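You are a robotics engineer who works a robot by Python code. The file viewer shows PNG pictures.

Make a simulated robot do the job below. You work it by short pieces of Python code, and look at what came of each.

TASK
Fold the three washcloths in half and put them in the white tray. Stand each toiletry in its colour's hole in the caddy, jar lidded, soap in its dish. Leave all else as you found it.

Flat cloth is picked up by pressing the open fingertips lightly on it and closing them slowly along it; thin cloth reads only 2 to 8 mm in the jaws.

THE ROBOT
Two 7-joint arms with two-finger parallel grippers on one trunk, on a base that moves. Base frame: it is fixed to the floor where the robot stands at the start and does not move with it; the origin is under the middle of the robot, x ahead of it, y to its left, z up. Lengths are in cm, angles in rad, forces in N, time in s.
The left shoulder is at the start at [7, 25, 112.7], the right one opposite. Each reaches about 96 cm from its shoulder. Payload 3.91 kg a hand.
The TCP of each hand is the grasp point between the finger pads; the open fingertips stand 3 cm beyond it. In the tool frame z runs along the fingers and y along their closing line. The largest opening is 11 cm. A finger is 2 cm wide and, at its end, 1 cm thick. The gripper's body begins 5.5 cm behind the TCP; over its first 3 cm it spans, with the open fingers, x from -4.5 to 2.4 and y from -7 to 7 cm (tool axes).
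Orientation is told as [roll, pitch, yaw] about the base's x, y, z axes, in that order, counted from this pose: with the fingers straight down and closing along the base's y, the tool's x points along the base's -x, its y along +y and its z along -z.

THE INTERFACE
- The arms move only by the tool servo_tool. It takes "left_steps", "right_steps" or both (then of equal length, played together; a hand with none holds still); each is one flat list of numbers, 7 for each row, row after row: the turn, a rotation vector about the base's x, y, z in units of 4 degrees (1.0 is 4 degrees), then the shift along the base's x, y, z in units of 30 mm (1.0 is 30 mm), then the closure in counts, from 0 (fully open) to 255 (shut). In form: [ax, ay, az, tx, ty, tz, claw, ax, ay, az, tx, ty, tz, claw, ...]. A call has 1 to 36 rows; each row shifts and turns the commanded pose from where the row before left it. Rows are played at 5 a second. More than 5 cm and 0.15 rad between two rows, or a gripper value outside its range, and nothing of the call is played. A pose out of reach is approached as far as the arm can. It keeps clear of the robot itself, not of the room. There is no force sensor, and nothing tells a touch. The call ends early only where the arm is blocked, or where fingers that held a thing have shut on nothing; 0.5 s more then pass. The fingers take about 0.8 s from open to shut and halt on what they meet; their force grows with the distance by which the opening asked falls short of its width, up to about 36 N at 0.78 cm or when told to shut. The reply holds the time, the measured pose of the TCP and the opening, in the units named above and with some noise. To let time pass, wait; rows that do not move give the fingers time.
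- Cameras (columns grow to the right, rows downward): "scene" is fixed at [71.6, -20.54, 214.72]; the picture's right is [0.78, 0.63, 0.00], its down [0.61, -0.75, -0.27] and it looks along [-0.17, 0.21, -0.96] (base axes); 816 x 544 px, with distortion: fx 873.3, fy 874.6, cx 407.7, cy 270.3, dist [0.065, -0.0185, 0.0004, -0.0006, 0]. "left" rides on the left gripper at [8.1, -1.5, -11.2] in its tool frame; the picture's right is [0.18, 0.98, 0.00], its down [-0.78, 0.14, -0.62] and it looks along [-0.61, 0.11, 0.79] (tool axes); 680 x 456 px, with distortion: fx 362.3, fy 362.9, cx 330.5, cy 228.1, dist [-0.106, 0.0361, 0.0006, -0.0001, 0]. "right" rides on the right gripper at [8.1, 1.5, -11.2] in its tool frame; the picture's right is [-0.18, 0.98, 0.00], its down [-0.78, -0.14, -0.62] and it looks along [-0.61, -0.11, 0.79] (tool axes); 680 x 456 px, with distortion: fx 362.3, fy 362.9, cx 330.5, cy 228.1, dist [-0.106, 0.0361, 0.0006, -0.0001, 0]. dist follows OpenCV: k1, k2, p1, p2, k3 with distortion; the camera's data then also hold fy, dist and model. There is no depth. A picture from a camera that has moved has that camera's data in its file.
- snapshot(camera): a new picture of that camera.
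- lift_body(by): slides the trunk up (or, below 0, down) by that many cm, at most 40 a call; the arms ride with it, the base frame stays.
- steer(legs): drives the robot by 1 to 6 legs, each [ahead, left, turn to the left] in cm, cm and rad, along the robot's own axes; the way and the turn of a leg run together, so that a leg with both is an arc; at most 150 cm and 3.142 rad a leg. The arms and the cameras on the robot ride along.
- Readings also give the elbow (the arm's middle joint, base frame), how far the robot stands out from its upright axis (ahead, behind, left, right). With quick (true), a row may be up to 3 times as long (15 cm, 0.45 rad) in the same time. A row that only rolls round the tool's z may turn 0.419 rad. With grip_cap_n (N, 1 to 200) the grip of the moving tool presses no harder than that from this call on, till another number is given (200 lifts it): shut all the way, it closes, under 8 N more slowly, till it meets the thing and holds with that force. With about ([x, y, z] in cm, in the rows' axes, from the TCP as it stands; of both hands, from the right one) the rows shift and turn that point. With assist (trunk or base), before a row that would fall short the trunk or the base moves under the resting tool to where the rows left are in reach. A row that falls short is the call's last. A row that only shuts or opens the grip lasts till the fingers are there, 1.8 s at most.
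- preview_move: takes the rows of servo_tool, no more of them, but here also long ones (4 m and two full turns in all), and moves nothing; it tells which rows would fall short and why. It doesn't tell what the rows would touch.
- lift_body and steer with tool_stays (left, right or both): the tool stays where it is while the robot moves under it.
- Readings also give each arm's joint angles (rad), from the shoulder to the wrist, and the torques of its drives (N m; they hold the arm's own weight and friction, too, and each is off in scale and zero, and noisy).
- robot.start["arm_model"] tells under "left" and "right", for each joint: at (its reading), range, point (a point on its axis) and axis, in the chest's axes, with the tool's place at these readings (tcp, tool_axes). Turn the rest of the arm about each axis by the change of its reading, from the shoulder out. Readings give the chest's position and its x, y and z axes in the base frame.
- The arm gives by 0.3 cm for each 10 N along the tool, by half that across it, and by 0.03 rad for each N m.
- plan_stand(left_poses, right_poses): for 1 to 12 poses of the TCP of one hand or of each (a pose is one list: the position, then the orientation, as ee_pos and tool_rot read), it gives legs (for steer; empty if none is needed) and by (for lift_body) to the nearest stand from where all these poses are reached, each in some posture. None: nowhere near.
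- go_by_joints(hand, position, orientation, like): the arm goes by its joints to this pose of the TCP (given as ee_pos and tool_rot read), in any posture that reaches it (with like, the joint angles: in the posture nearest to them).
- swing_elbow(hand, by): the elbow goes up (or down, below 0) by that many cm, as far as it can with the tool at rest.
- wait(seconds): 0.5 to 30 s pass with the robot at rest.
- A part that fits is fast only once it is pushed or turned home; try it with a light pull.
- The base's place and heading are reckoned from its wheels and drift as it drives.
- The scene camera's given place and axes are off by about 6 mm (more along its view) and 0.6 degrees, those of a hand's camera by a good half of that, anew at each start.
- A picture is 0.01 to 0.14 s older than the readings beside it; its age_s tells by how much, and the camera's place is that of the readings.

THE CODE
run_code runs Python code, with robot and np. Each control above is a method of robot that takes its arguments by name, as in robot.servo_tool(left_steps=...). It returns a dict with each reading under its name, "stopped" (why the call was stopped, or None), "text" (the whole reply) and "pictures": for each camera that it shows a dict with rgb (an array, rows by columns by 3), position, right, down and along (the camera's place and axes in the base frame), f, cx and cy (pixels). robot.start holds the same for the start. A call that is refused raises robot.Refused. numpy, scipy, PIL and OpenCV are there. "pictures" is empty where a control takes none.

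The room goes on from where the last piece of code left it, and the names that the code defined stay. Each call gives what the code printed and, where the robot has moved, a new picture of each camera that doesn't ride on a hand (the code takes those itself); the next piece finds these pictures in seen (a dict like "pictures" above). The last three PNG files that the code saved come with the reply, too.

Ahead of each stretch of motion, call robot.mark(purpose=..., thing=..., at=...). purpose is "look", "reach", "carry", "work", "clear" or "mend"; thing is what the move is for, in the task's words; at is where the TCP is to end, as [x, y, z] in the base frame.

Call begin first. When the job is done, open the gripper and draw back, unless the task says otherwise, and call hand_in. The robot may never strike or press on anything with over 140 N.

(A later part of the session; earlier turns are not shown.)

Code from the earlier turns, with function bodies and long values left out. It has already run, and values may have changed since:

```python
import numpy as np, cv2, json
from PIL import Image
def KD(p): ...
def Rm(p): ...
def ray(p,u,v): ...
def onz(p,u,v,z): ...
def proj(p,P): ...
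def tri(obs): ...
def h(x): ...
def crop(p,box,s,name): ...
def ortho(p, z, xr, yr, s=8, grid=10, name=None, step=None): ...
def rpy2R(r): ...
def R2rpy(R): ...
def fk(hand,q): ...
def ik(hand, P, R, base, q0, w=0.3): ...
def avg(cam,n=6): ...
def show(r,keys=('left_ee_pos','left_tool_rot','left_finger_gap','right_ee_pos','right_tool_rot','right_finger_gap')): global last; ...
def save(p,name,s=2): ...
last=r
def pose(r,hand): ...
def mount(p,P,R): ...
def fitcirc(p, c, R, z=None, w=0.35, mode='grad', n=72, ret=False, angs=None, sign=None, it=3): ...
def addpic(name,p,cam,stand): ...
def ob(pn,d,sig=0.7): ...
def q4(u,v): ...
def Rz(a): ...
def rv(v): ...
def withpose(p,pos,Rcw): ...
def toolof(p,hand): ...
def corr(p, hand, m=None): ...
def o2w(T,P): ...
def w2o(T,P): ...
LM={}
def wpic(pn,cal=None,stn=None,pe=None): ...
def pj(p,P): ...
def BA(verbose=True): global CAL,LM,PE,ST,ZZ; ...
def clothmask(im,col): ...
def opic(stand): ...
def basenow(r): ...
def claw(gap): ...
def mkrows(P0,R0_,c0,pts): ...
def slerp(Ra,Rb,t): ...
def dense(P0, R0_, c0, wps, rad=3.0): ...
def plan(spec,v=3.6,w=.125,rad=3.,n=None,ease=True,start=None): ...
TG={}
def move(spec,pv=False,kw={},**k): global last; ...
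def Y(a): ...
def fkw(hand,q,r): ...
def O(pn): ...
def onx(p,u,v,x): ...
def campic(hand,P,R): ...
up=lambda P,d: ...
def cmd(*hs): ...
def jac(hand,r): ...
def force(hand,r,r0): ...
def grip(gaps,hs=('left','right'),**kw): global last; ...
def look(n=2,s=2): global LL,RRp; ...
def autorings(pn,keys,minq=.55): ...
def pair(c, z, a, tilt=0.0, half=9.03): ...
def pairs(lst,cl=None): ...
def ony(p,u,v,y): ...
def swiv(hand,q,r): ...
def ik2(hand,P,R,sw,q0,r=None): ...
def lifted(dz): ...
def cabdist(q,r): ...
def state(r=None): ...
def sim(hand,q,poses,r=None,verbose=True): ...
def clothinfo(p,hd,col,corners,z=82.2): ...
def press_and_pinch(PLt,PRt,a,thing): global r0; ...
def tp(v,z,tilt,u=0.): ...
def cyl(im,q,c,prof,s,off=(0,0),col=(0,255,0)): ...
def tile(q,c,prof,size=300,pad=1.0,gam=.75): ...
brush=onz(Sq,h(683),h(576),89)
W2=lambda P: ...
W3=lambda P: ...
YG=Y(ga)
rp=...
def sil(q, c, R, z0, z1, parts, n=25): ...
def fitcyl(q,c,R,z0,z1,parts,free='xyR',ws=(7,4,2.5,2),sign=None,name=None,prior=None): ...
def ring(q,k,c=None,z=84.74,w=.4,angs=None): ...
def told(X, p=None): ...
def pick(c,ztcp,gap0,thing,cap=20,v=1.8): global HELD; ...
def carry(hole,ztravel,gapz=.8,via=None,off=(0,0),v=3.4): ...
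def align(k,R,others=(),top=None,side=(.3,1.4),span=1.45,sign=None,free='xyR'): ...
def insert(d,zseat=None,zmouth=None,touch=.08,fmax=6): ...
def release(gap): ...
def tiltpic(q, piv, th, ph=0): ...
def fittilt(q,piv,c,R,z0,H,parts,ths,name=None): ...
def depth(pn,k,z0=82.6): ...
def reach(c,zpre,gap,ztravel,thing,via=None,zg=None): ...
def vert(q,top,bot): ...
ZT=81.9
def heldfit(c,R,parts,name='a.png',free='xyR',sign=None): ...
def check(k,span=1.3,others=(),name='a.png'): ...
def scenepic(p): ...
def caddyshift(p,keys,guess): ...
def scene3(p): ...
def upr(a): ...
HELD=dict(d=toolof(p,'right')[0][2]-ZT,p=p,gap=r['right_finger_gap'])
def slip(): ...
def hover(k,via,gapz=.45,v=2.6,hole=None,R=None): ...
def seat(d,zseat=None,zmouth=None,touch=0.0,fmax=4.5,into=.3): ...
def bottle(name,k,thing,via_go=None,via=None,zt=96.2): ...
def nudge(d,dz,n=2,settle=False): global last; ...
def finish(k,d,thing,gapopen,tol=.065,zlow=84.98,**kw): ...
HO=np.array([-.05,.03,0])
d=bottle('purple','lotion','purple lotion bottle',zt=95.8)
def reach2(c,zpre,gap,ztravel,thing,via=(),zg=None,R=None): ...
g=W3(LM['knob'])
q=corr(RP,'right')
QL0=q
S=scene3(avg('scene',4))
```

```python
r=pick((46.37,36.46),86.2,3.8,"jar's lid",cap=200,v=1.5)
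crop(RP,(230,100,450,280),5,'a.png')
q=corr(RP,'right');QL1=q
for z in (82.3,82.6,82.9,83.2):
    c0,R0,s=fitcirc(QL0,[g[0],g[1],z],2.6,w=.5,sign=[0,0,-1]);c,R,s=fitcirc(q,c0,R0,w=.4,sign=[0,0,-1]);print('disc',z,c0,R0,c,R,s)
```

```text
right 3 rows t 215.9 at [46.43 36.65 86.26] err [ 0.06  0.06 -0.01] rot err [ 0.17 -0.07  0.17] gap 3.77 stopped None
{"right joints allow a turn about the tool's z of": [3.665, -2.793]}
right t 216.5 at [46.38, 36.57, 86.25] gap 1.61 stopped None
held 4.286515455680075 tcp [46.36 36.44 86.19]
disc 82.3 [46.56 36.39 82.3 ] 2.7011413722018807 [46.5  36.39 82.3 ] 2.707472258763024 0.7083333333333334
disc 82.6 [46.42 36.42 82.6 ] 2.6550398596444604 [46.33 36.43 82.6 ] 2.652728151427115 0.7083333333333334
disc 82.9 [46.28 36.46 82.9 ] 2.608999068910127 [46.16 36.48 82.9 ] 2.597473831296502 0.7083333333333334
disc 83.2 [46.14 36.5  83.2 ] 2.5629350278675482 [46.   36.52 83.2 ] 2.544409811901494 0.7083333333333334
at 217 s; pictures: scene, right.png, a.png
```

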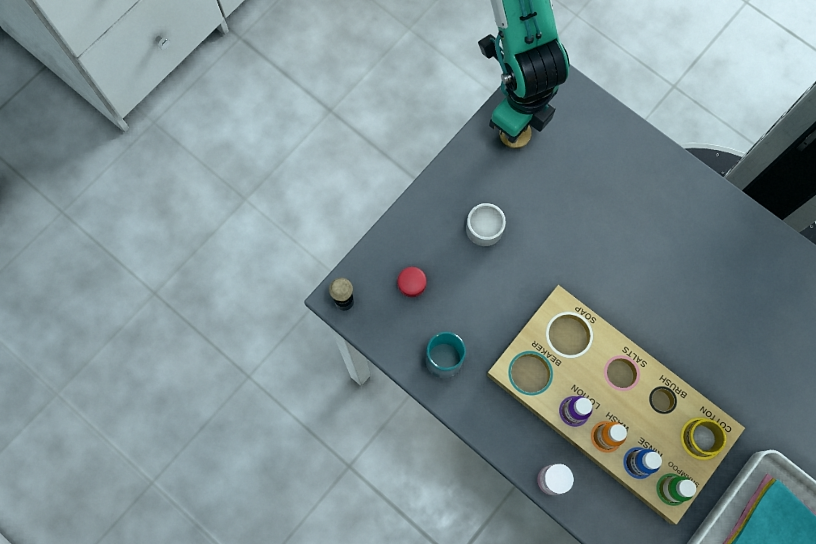

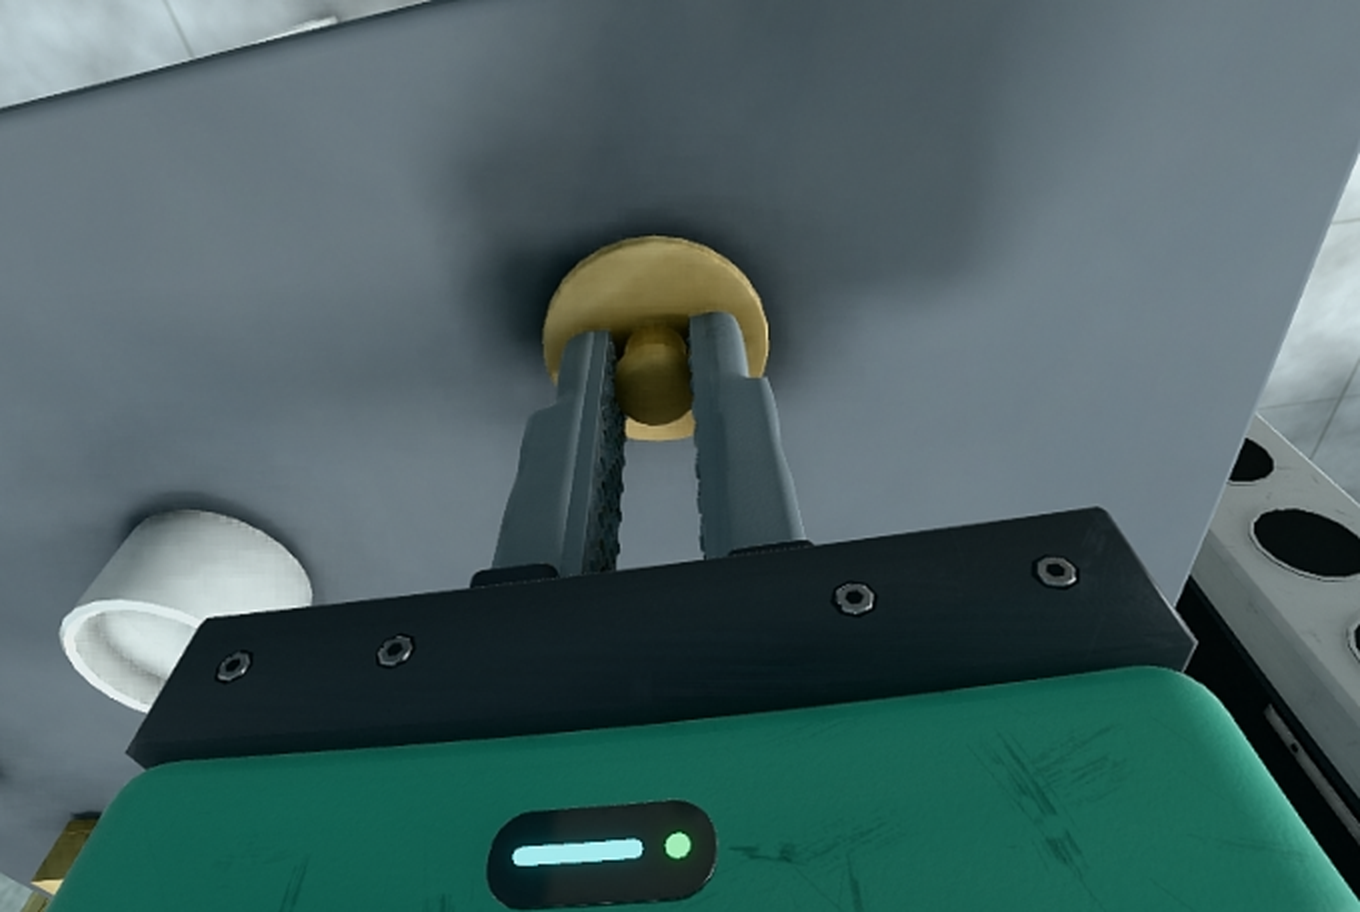

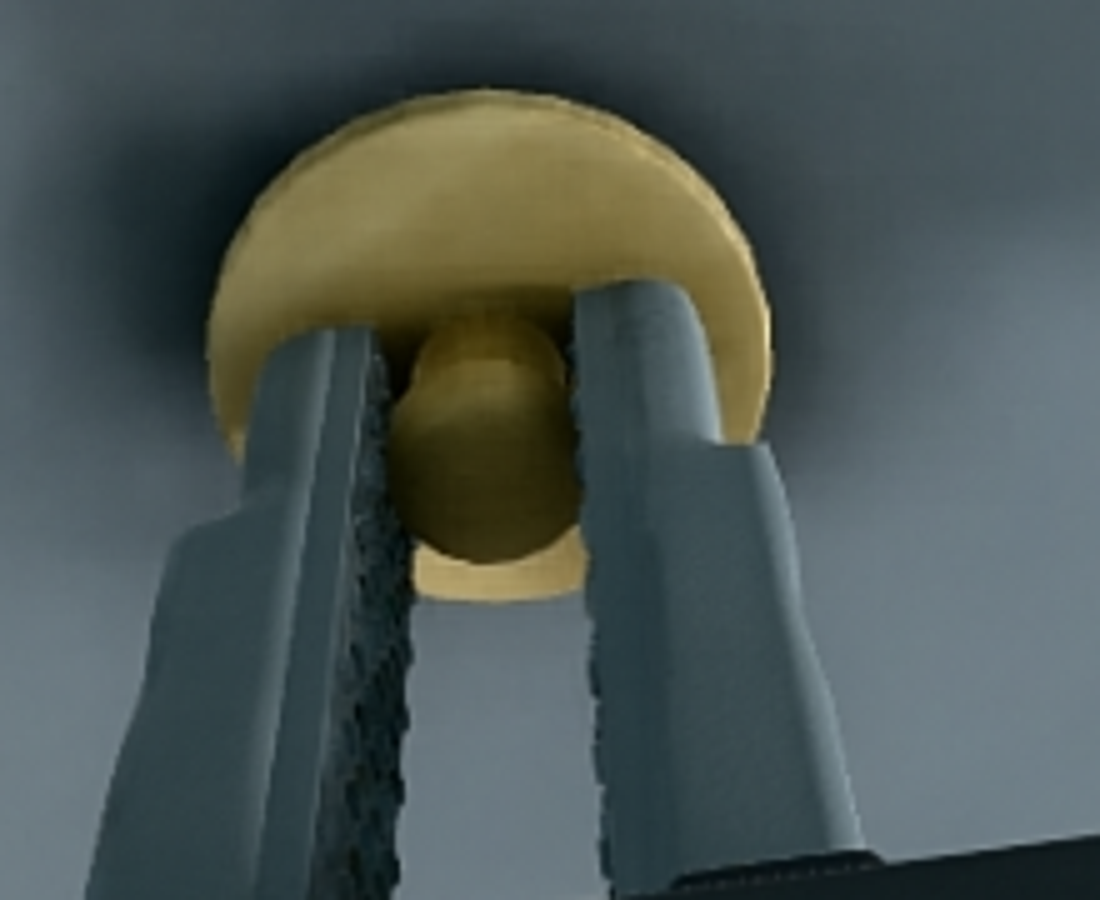

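```python
P,Rt=toolof(HELD['p'],'right');HELD['b']=Rt.T@(np.array([46.37,36.43,ZT])-P);HELD['R']=2.66;print(HELD['b'])
S=scene3(avg('scene',4));hc=W3(LM['h_cotton']);uv=pj(S,hc)[0];crop(S,(int(uv[0])-30,int(uv[1])-32,int(uv[0])+34,int(uv[1])+30),14,'b.png')
for k in ('brush','salts','soap','beaker','cotton'): ring(S,k)
hole=np.array([hc[0]-.05,hc[1]+.03,87.6])
robot.mark(purpose='carry',thing="jar's lid",at=[float(hole[0]),float(hole[1]),91.4])
P0=TG['right'][0]
r=hover('cotton',[[P0[0]+.5,P0[1]-.3,91],[70,24,95.5]],gapz=1.0,v=2.8,hole=hole)
crop(RP,(230,80,450,280),5,'a.png');L=avg('left',2);save(L,'left.png')
```

```text
[ 0.   -0.03  4.29]
ring brush [88.44 12.9  84.74] moved [0.   0.01] R 2.025 ratio 1.0115 inl 0.99
ring salts [81.41 12.7  84.74] moved [-0.01  0.01] R 2.665 ratio 1.0083 inl 0.94
ring soap [71.89 12.95 84.74] moved [-0.01  0.01] R 3.546 ratio 1.0076 inl 0.9
ring beaker [70.42  4.62 84.74] moved [-0.01  0.01] R 3.347 ratio 1.0059 inl 0.97
ring cotton [95.89 11.48 84.74] moved [0.01 0.01] R 3.072 ratio 1.0082 inl 0.72
25 rows every row is in reach
right 25 rows t 222.4 at [95.77 11.72 92.95] err [-0.06  0.07 -0.01] rot err [-0.02 -0.23  0.29] gap 1.61 stopped None
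{"right joints allow a turn about the tool's z of": [3.665, -2.967]}
at 222 s; pictures: scene, right.png, a.png, left.png
```

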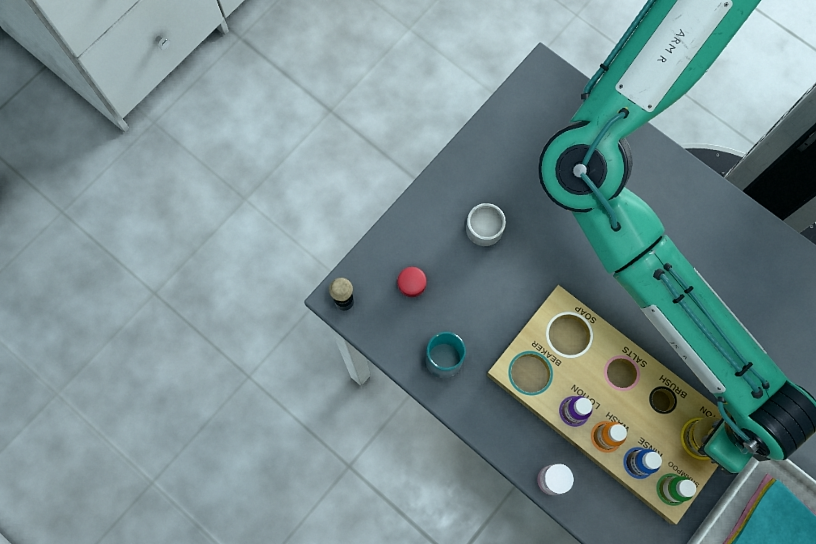

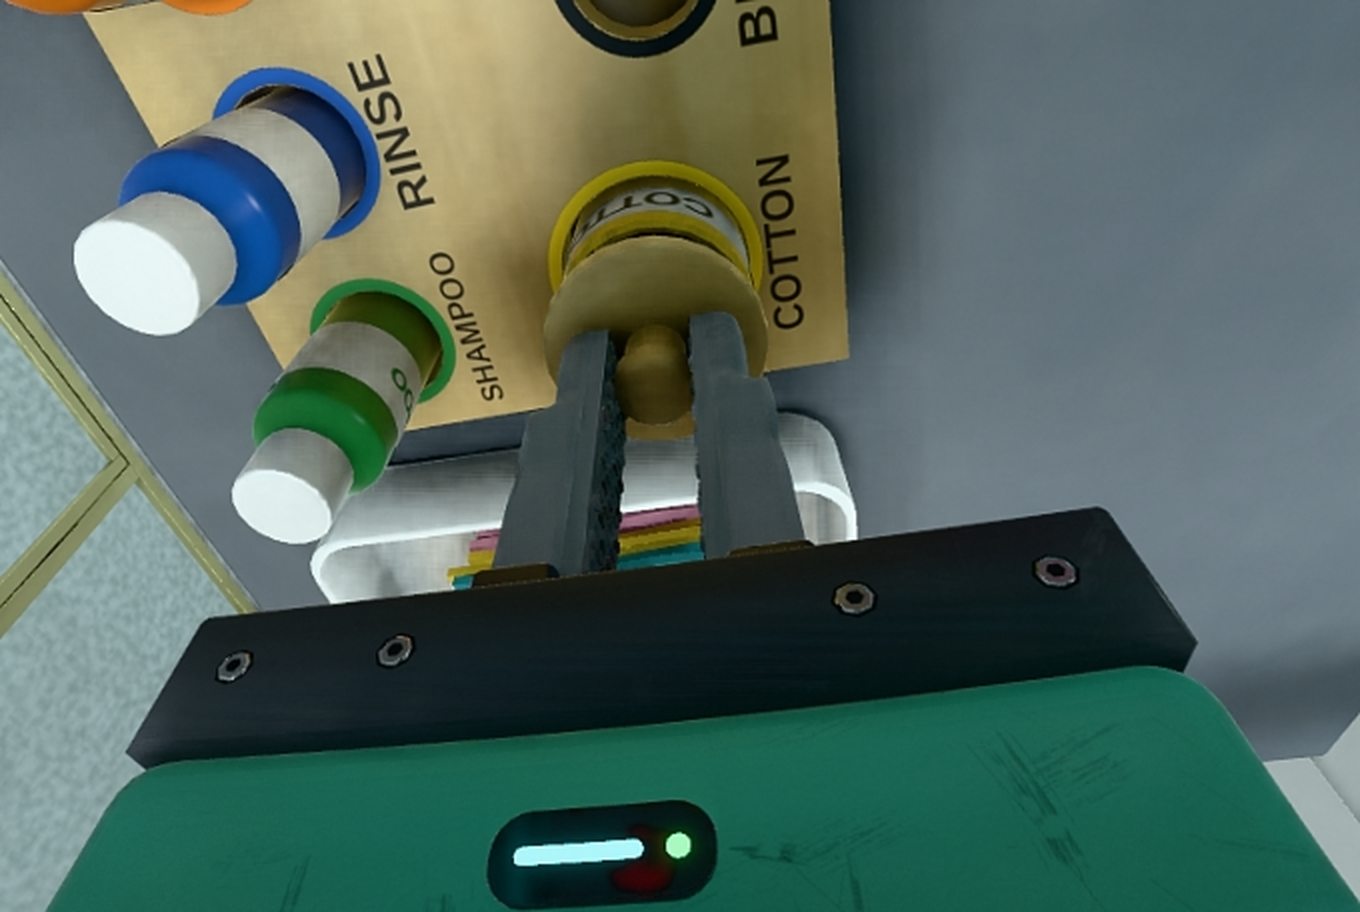

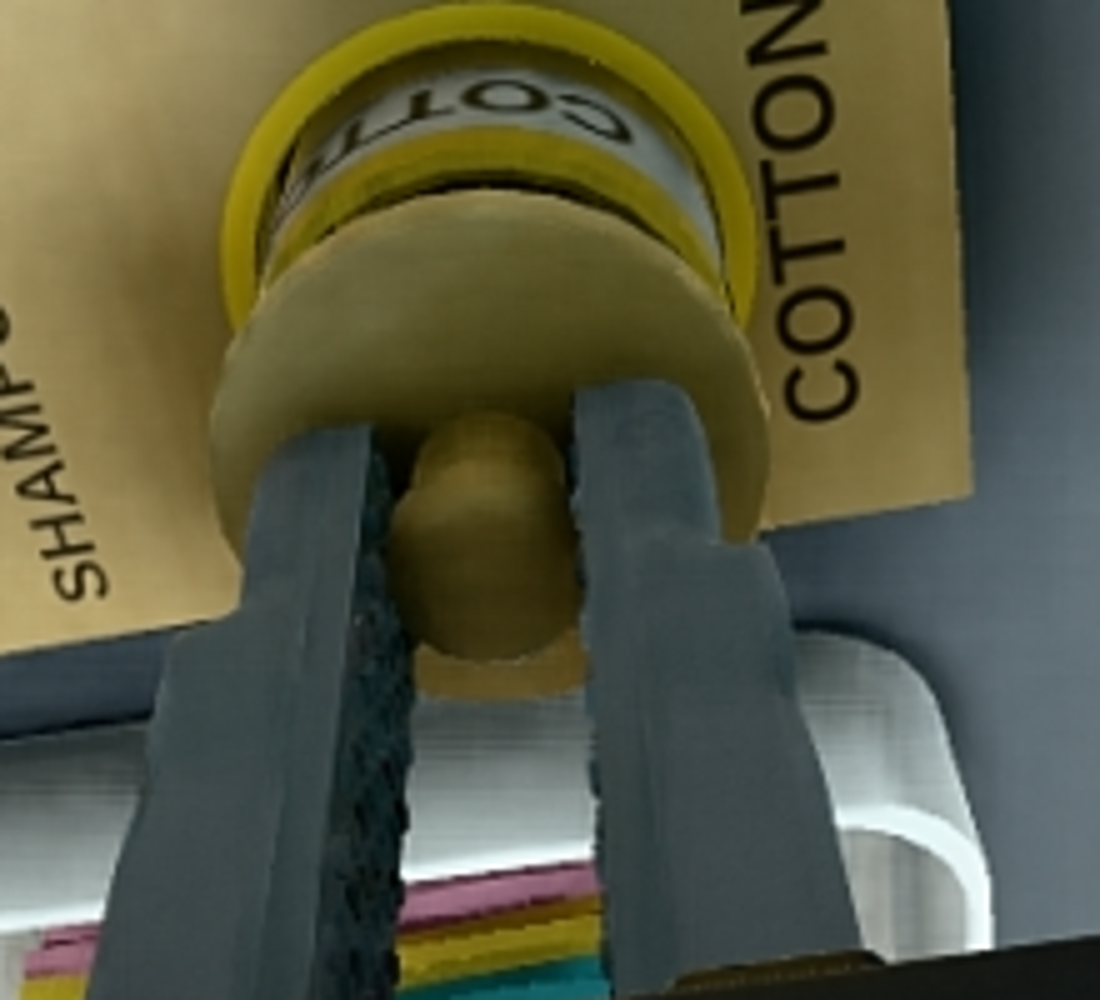

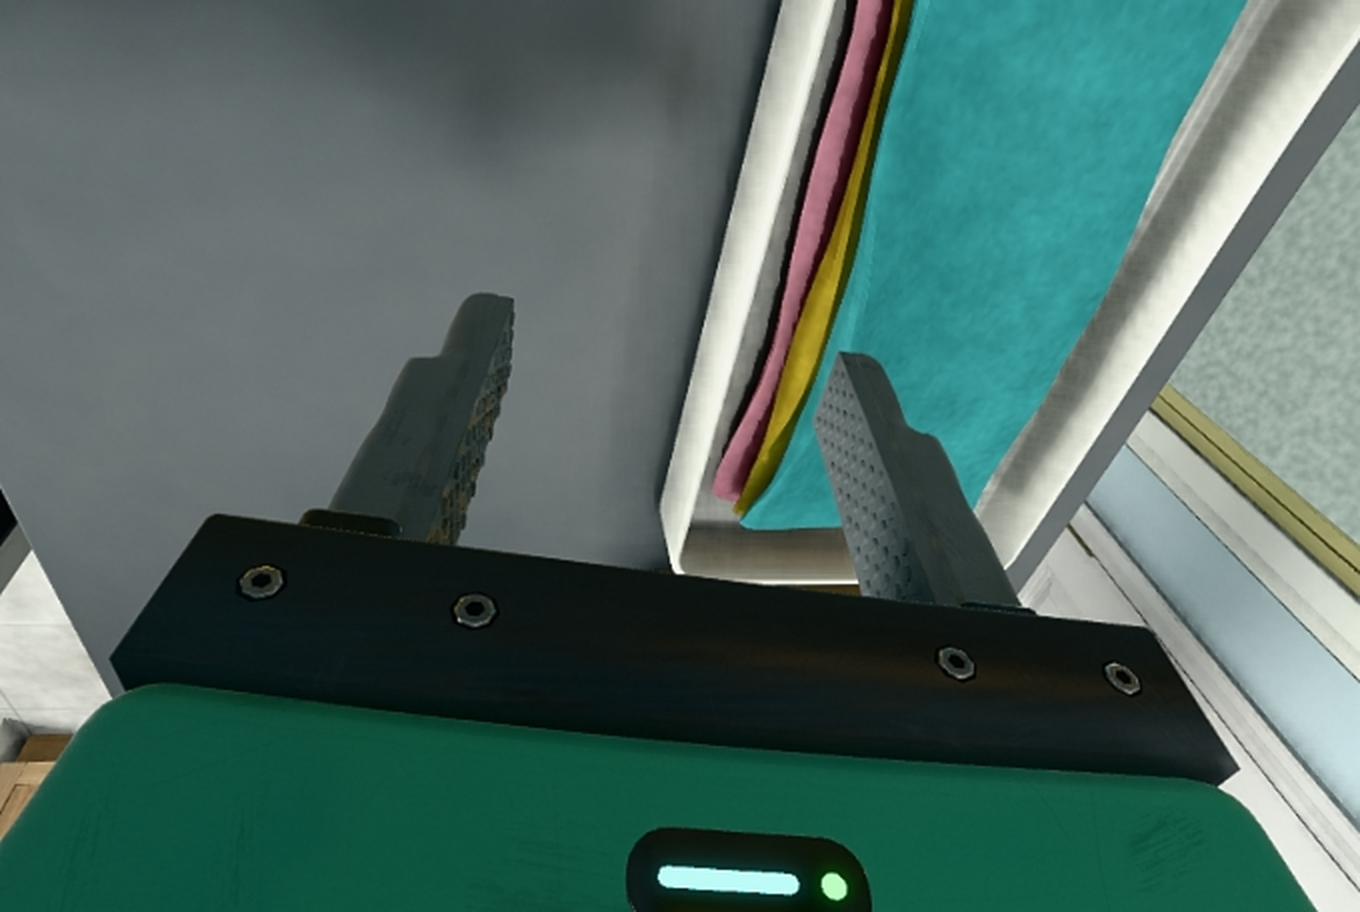

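```python
q=corr(RP,'right');P,Rt=toolof(RP,'right');B=P+Rt@HELD['b'];print('lid bottom',B,'cam',q['position'])
v=q['position'][:2]-hc[:2];a0=np.arctan2(v[1],v[0])
cc,Rr=ring(q,'cotton',c=hc+HO,angs=a0+np.linspace(-1.4,1.4,50),w=.25)
for z in (87.3,87.6,87.9):
    print('scene outer',z,fitcirc(S,[hc[0],hc[1],z],2.46,w=.3),' inner',fitcirc(S,[hc[0],hc[1],z],2.05,w=.25))
# overlay
m=np.array([329,125]);w=130;s=1000/w;off=m-w/2
M=np.array([[s,0,(.5-off[0])*s-.5],[0,s,(.5-off[1])*s-.5]]);im=cv2.warpAffine(q['rgb'],M,(1000,800),flags=cv2.INTER_CUBIC);im=np.clip(255*(im/255.)**.55,0,255).astype('u1')
Image.fromarray(im).save('c.png')
A=np.linspace(0,2*np.pi,60);C=np.c_[np.cos(A),np.sin(A),0*A]
for cen,R_,col in((cc,Rr,(255,0,0)),([cc[0],cc[1],87.6],2.46,(0,0,255)),([cc[0],cc[1],87.6],2.1,(255,0,255)),(B+[0,0,.5],2.66,(0,255,255))):
    for u,v_ in (pj(q,np.array(cen)+R_*C)-off+.5)*s-.5:cv2.circle(im,(int(u*16),int(v_*16)),24,col,-1,cv2.LINE_AA,4)
Image.fromarray(im).save('a.png')
uv=pj(S,hc)[0];crop(S,(int(uv[0])-30,int(uv[1])-32,int(uv[0])+34,int(uv[1])+30),14,'b.png')
```

```text
lid bottom [95.76 11.57 88.61] cam [ 87.6   13.72 104.  ]
ring cotton [95.8  11.52 84.74] moved [-0.02  0.02] R 3.054 ratio 1.0021 inl 0.94
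scene outer 87.3 (array([95.87, 11.42, 87.3 ]), np.float64(2.3419536581184617), 0.6527777777777778)  inner (array([95.97, 11.58, 87.3 ]), np.float64(2.1818626025577403), 0.9305555555555556)
scene outer 87.6 (array([95.79, 11.35, 87.6 ]), np.float64(2.3387701252933537), 0.6527777777777778)  inner (array([95.9, 11.5, 87.6]), np.float64(2.17676291362363), 0.9305555555555556)
scene outer 87.9 (array([95.84, 11.42, 87.9 ]), np.float64(2.171520613375213), 0.9166666666666666)  inner (array([95.84, 11.42, 87.9 ]), np.float64(2.1717597248947524), 0.9444444444444444)
at 222 s; pictures: c.png, a.png, b.png
```

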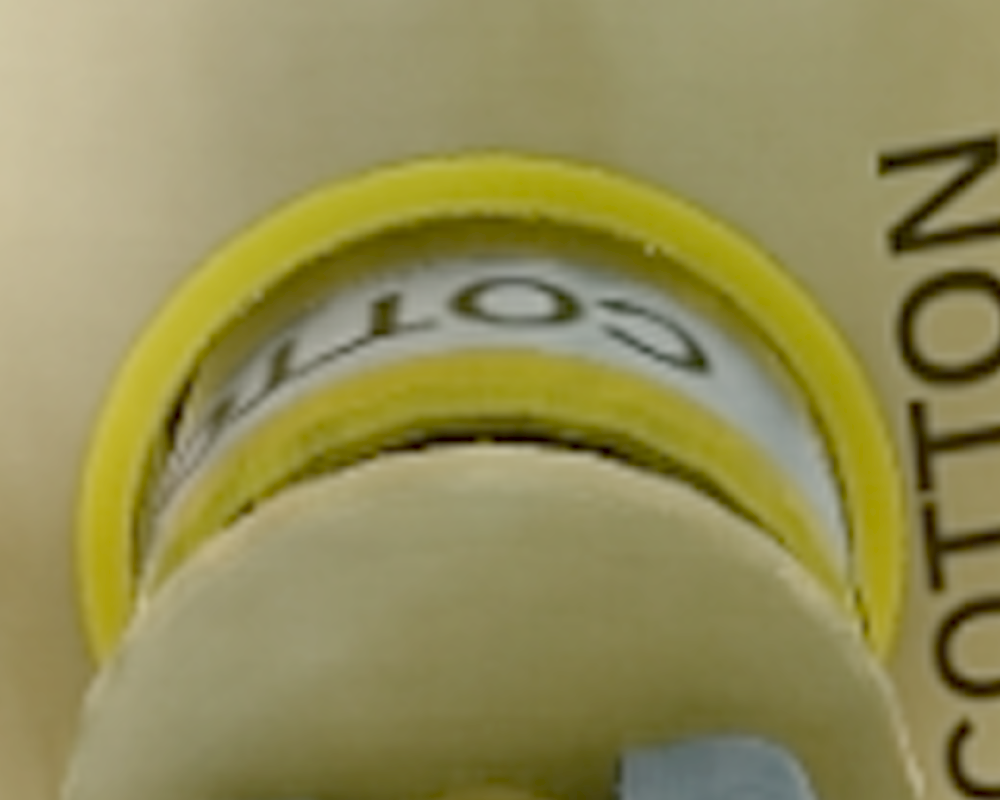

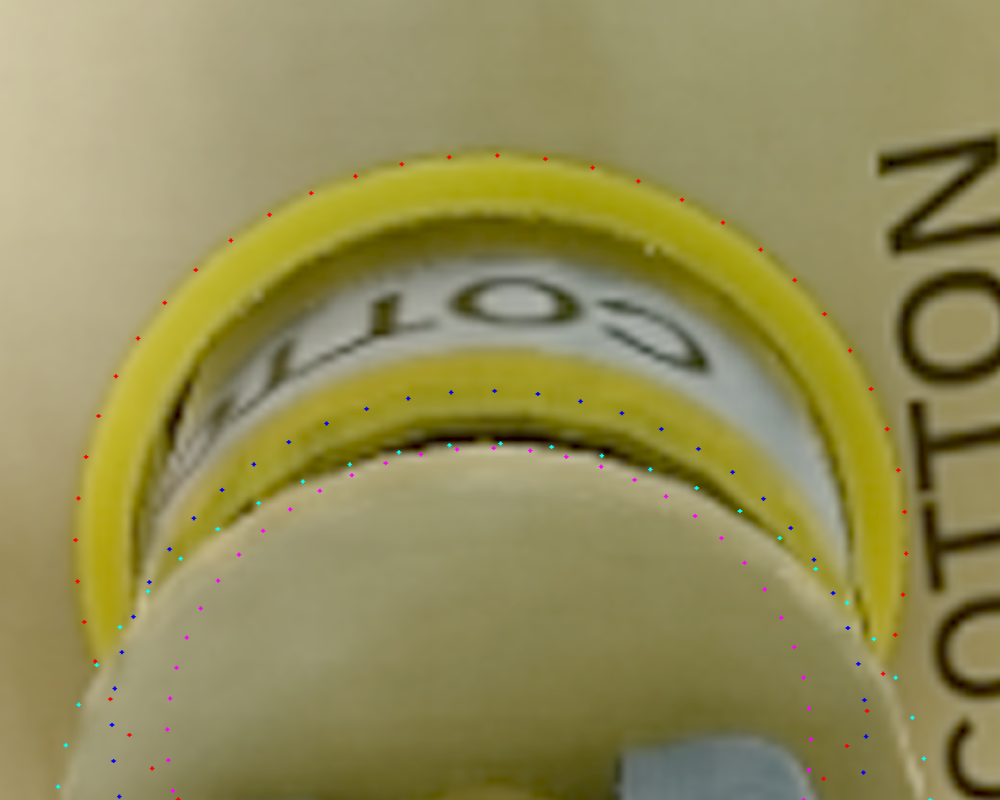

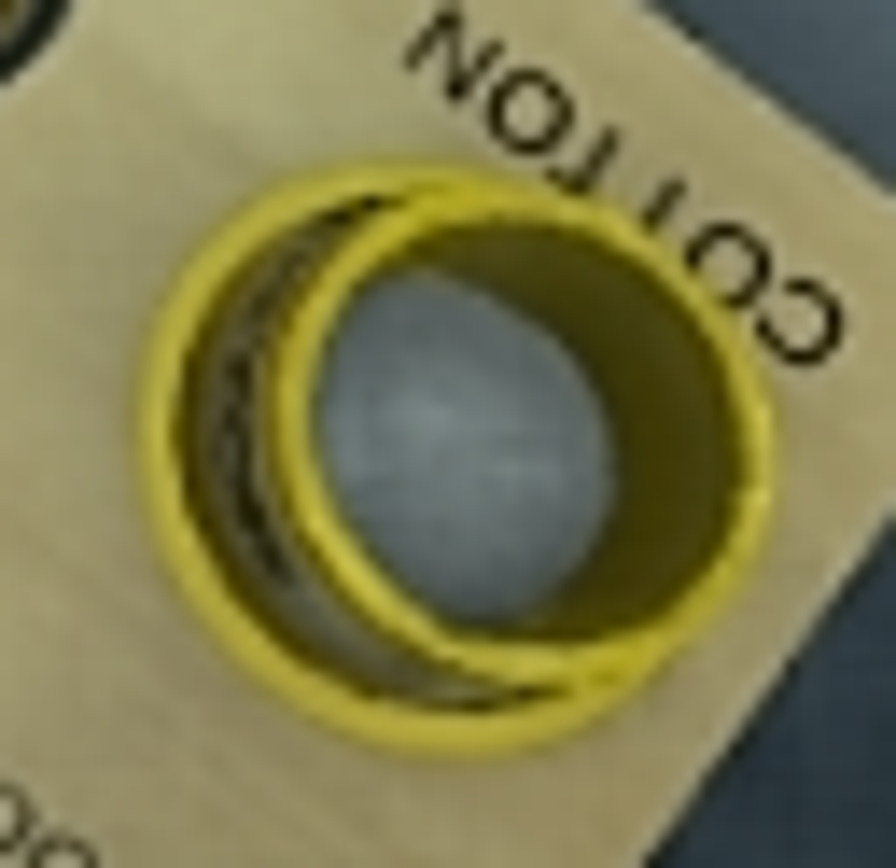

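```python
r0=last;e0=last['right_ee_pos'][2]-TG['right'][0][2]
r=nudge([.07,-.04],-1.3,n=3);f=force('right',r,r0);e=r['right_ee_pos'][2]-TG['right'][0][2]-e0;print('force',f,'held back',round(e,2))
if f[2]<4 and e<.13:
    r=nudge([0,0],-.45,n=2);f=force('right',r,r0);e=r['right_ee_pos'][2]-TG['right'][0][2]-e0;print('force',f,'held back',round(e,2))
rp(3);q=corr(RP,'right');P,Rt=toolof(RP,'right');B=P+Rt@HELD['b'];print('lid bottom',B);crop(RP,(230,80,450,280),5,'a.png')
```

```text
nudge t 223.4 at [95.85, 11.73, 91.63] err [-0.05  0.12 -0.03] gap 1.61 None
force [ 1.09 -1.29 -0.1 ] held back -0.02
nudge t 224.1 at [95.85, 11.71, 91.43] err [-0.05  0.1   0.22] gap 1.61 None
force [ 0.39 -1.58  5.29] held back 0.23
lid bottom [95.86 11.57 87.1 ]
at 224 s; pictures: scene, right.png, a.png
```

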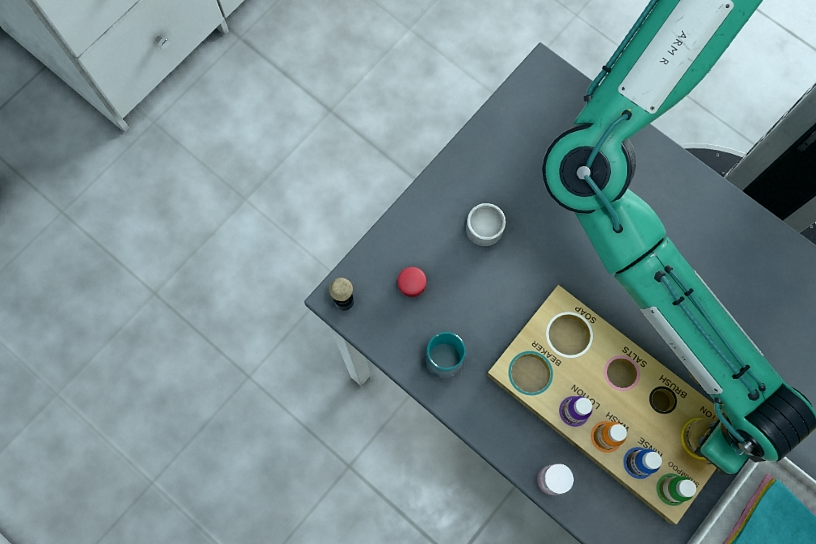

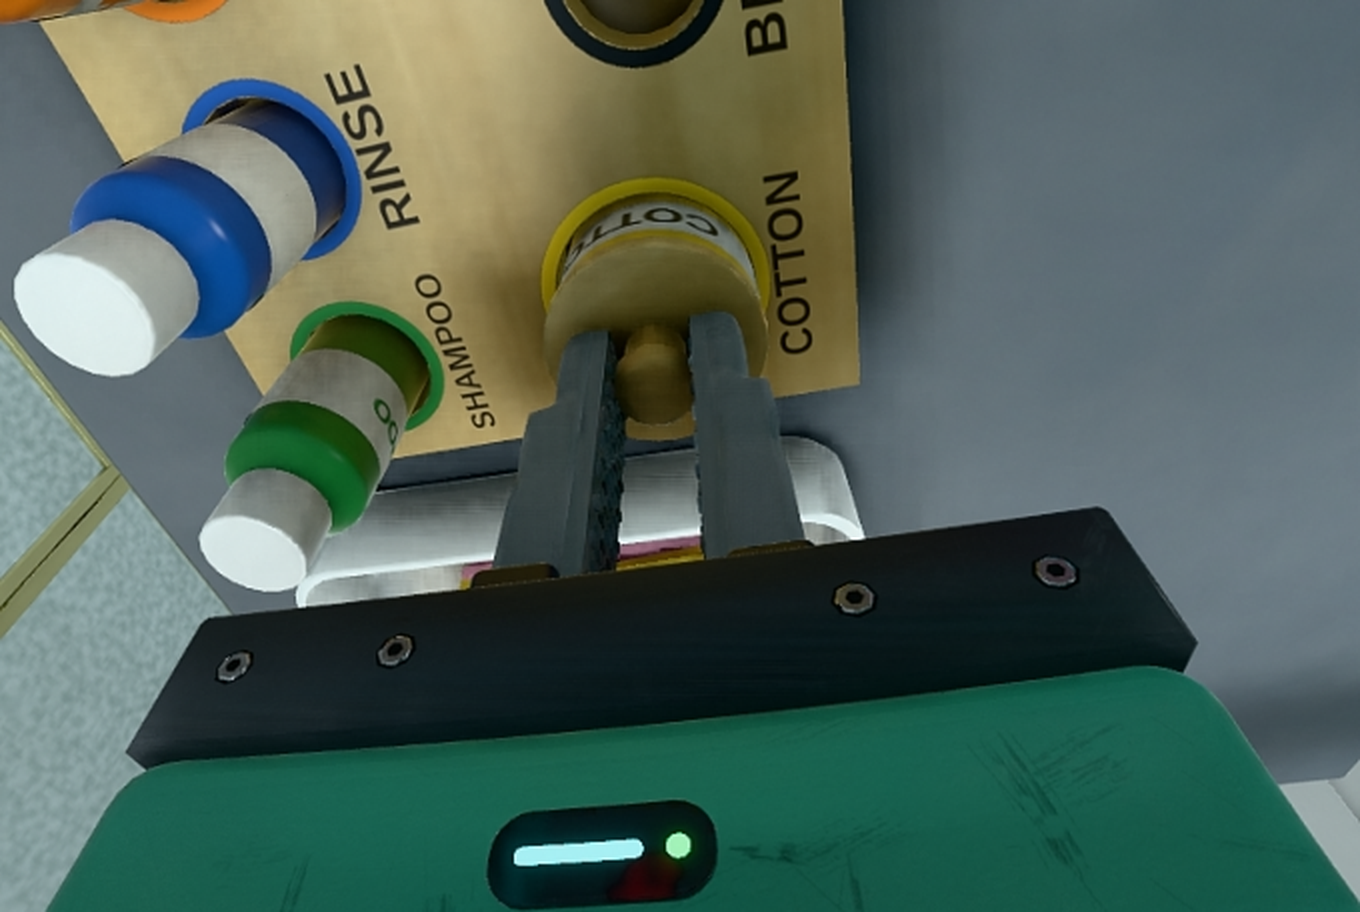

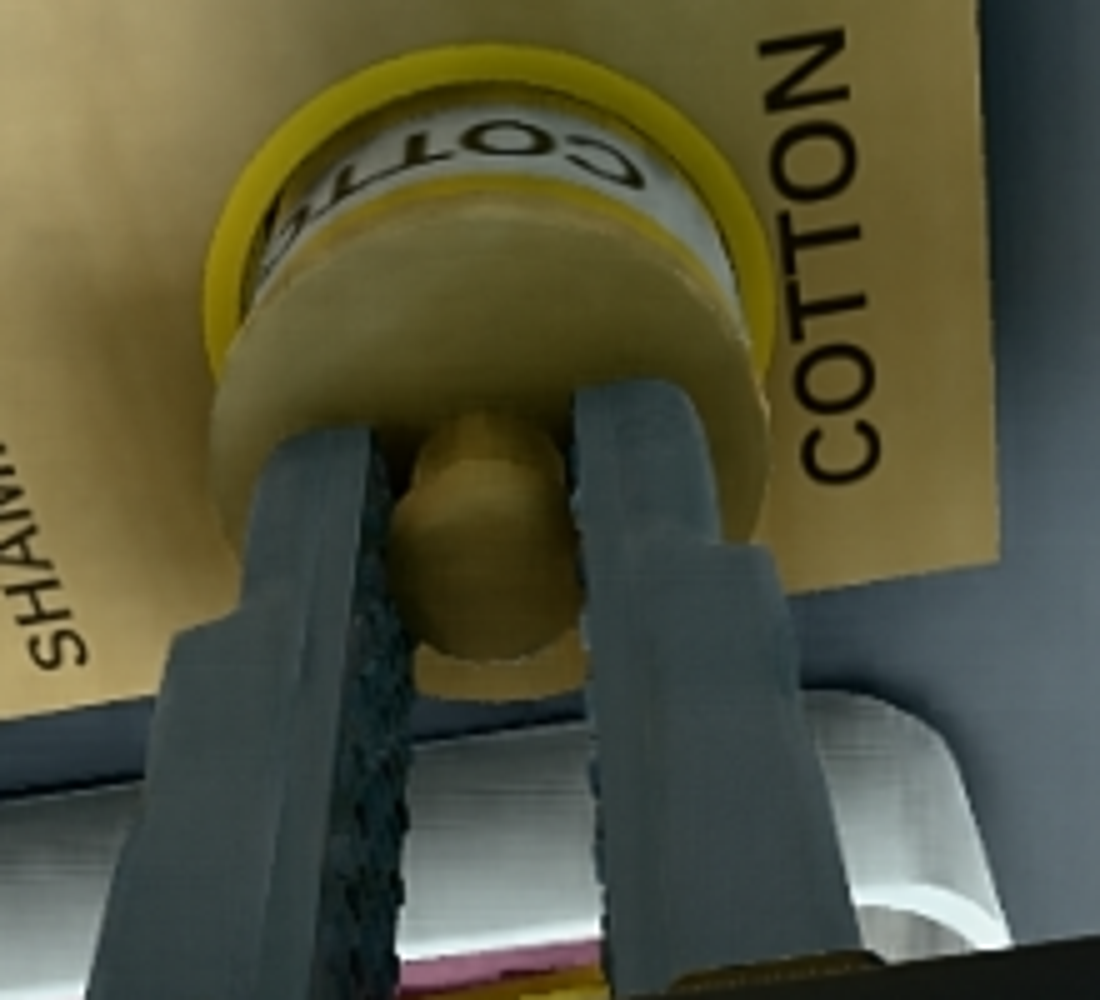

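```python
QL2=q
robot.mark(purpose='work',thing="jar's lid",at=[95.85,11.7,91.3])
r=nudge([0,0],-.25,n=1);f=force('right',r,r0);e=r['right_ee_pos'][2]-TG['right'][0][2]-e0;print('force',f,'held back',round(e,2))
rp(3);q=corr(RP,'right');P,Rt=toolof(RP,'right');B=P+Rt@HELD['b'];print('lid bottom',B);crop(RP,(230,80,450,280),5,'a.png')
cc,Rr=ring(q,'cotton',c=hc+HO,angs=a0+np.linspace(-1.3,1.3,50),w=.25)
```

```text
nudge t 224.6 at [95.88, 11.7, 91.42] err [-0.02  0.09  0.46] gap 1.61 None
force [-1.3  -1.06 12.94] held back 0.47
lid bottom [95.88 11.56 87.09]
ring cotton [95.89 11.53 84.74] moved [0.06 0.03] R 3.056 ratio 1.0028 inl 0.94
at 225 s; pictures: scene, right.png, a.png
```

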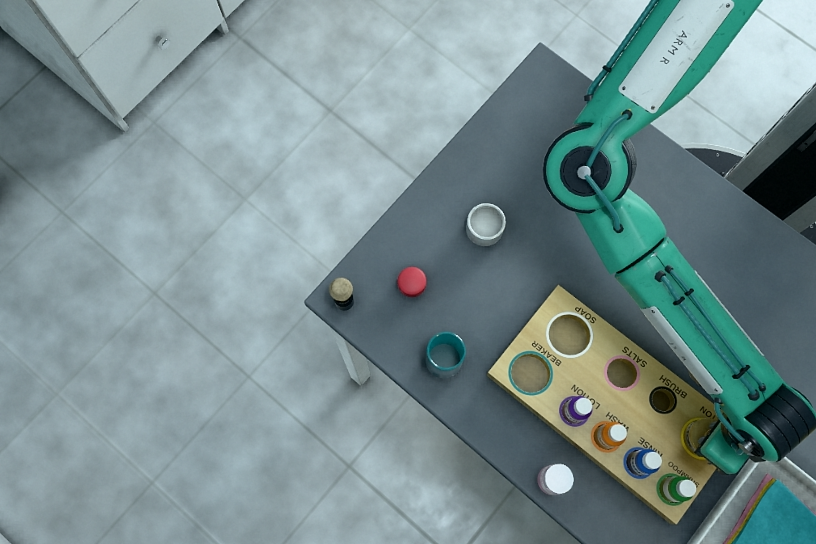

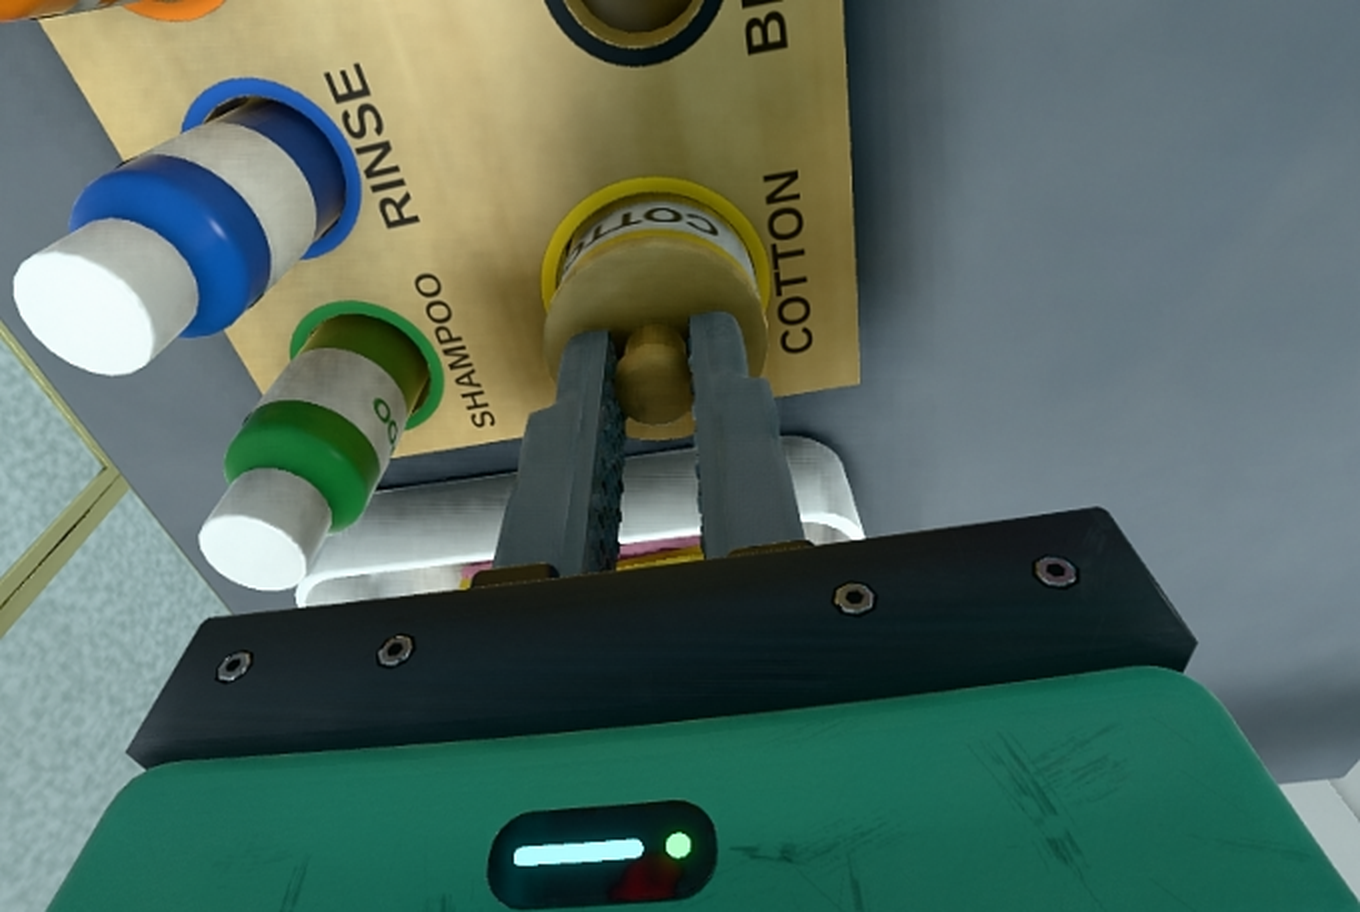

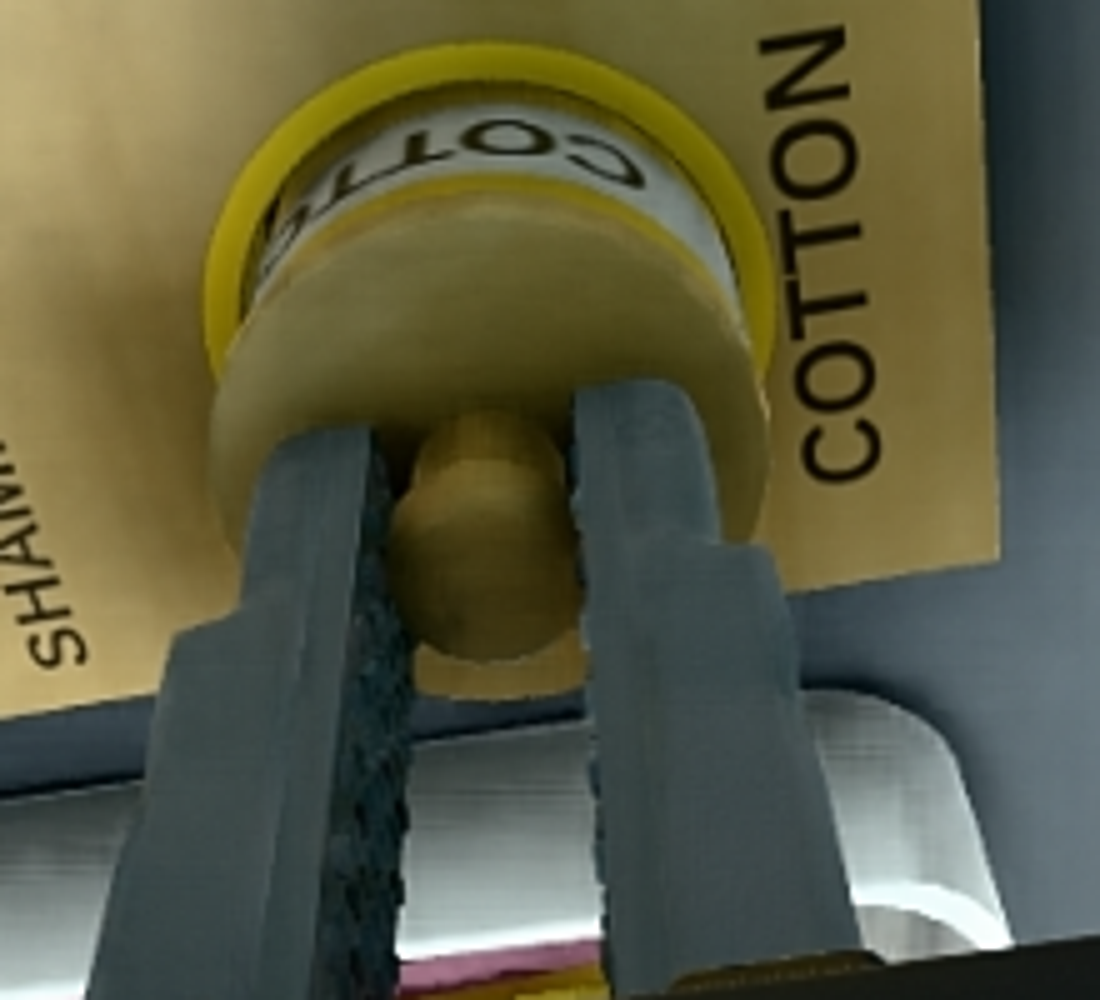

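```python
robot.mark(purpose='clear',thing="jar's lid",at=[95.85,11.7,95.8])
r=move({'right':[(up(TG['right'][0],.4),YG,claw(3.2))]},v=1,start=cmd('right'));print(r['right_finger_gap'])
if r['right_finger_gap']<2.4: r=release(3.2)
rp(2);crop(RP,(230,80,450,280),5,'b.png')
gb=W3(np.array([brush[0],brush[1],ZT]));print(gb)
r=reach2(gb,93.2,5.2,95.8,"brush",via=[[78,13,95.8],[46,0,95.5]],zg=86.5)
crop(RP,(230,80,450,280),5,'a.png')
```

```text
right 3 rows t 225.6 at [95.86 11.76 91.4 ] err [-0.04  0.15  0.04] rot err [ 0.11 -0.01  0.29] gap 3.22 stopped None
{"right joints allow a turn about the tool's z of": [3.665, -2.967]}
3.22
[40.48 -2.41 81.9 ]
17 rows every row is in reach
right 17 rows t 230.1 at [40.44 -2.19 93.33] err [-0.04  0.09  0.06] rot err [0.   0.   0.29] gap 5.22 stopped None
{"right joints allow a turn about the tool's z of": [4.363, -1.745]}
at 230 s; pictures: scene, b.png, right.png, a.png
```

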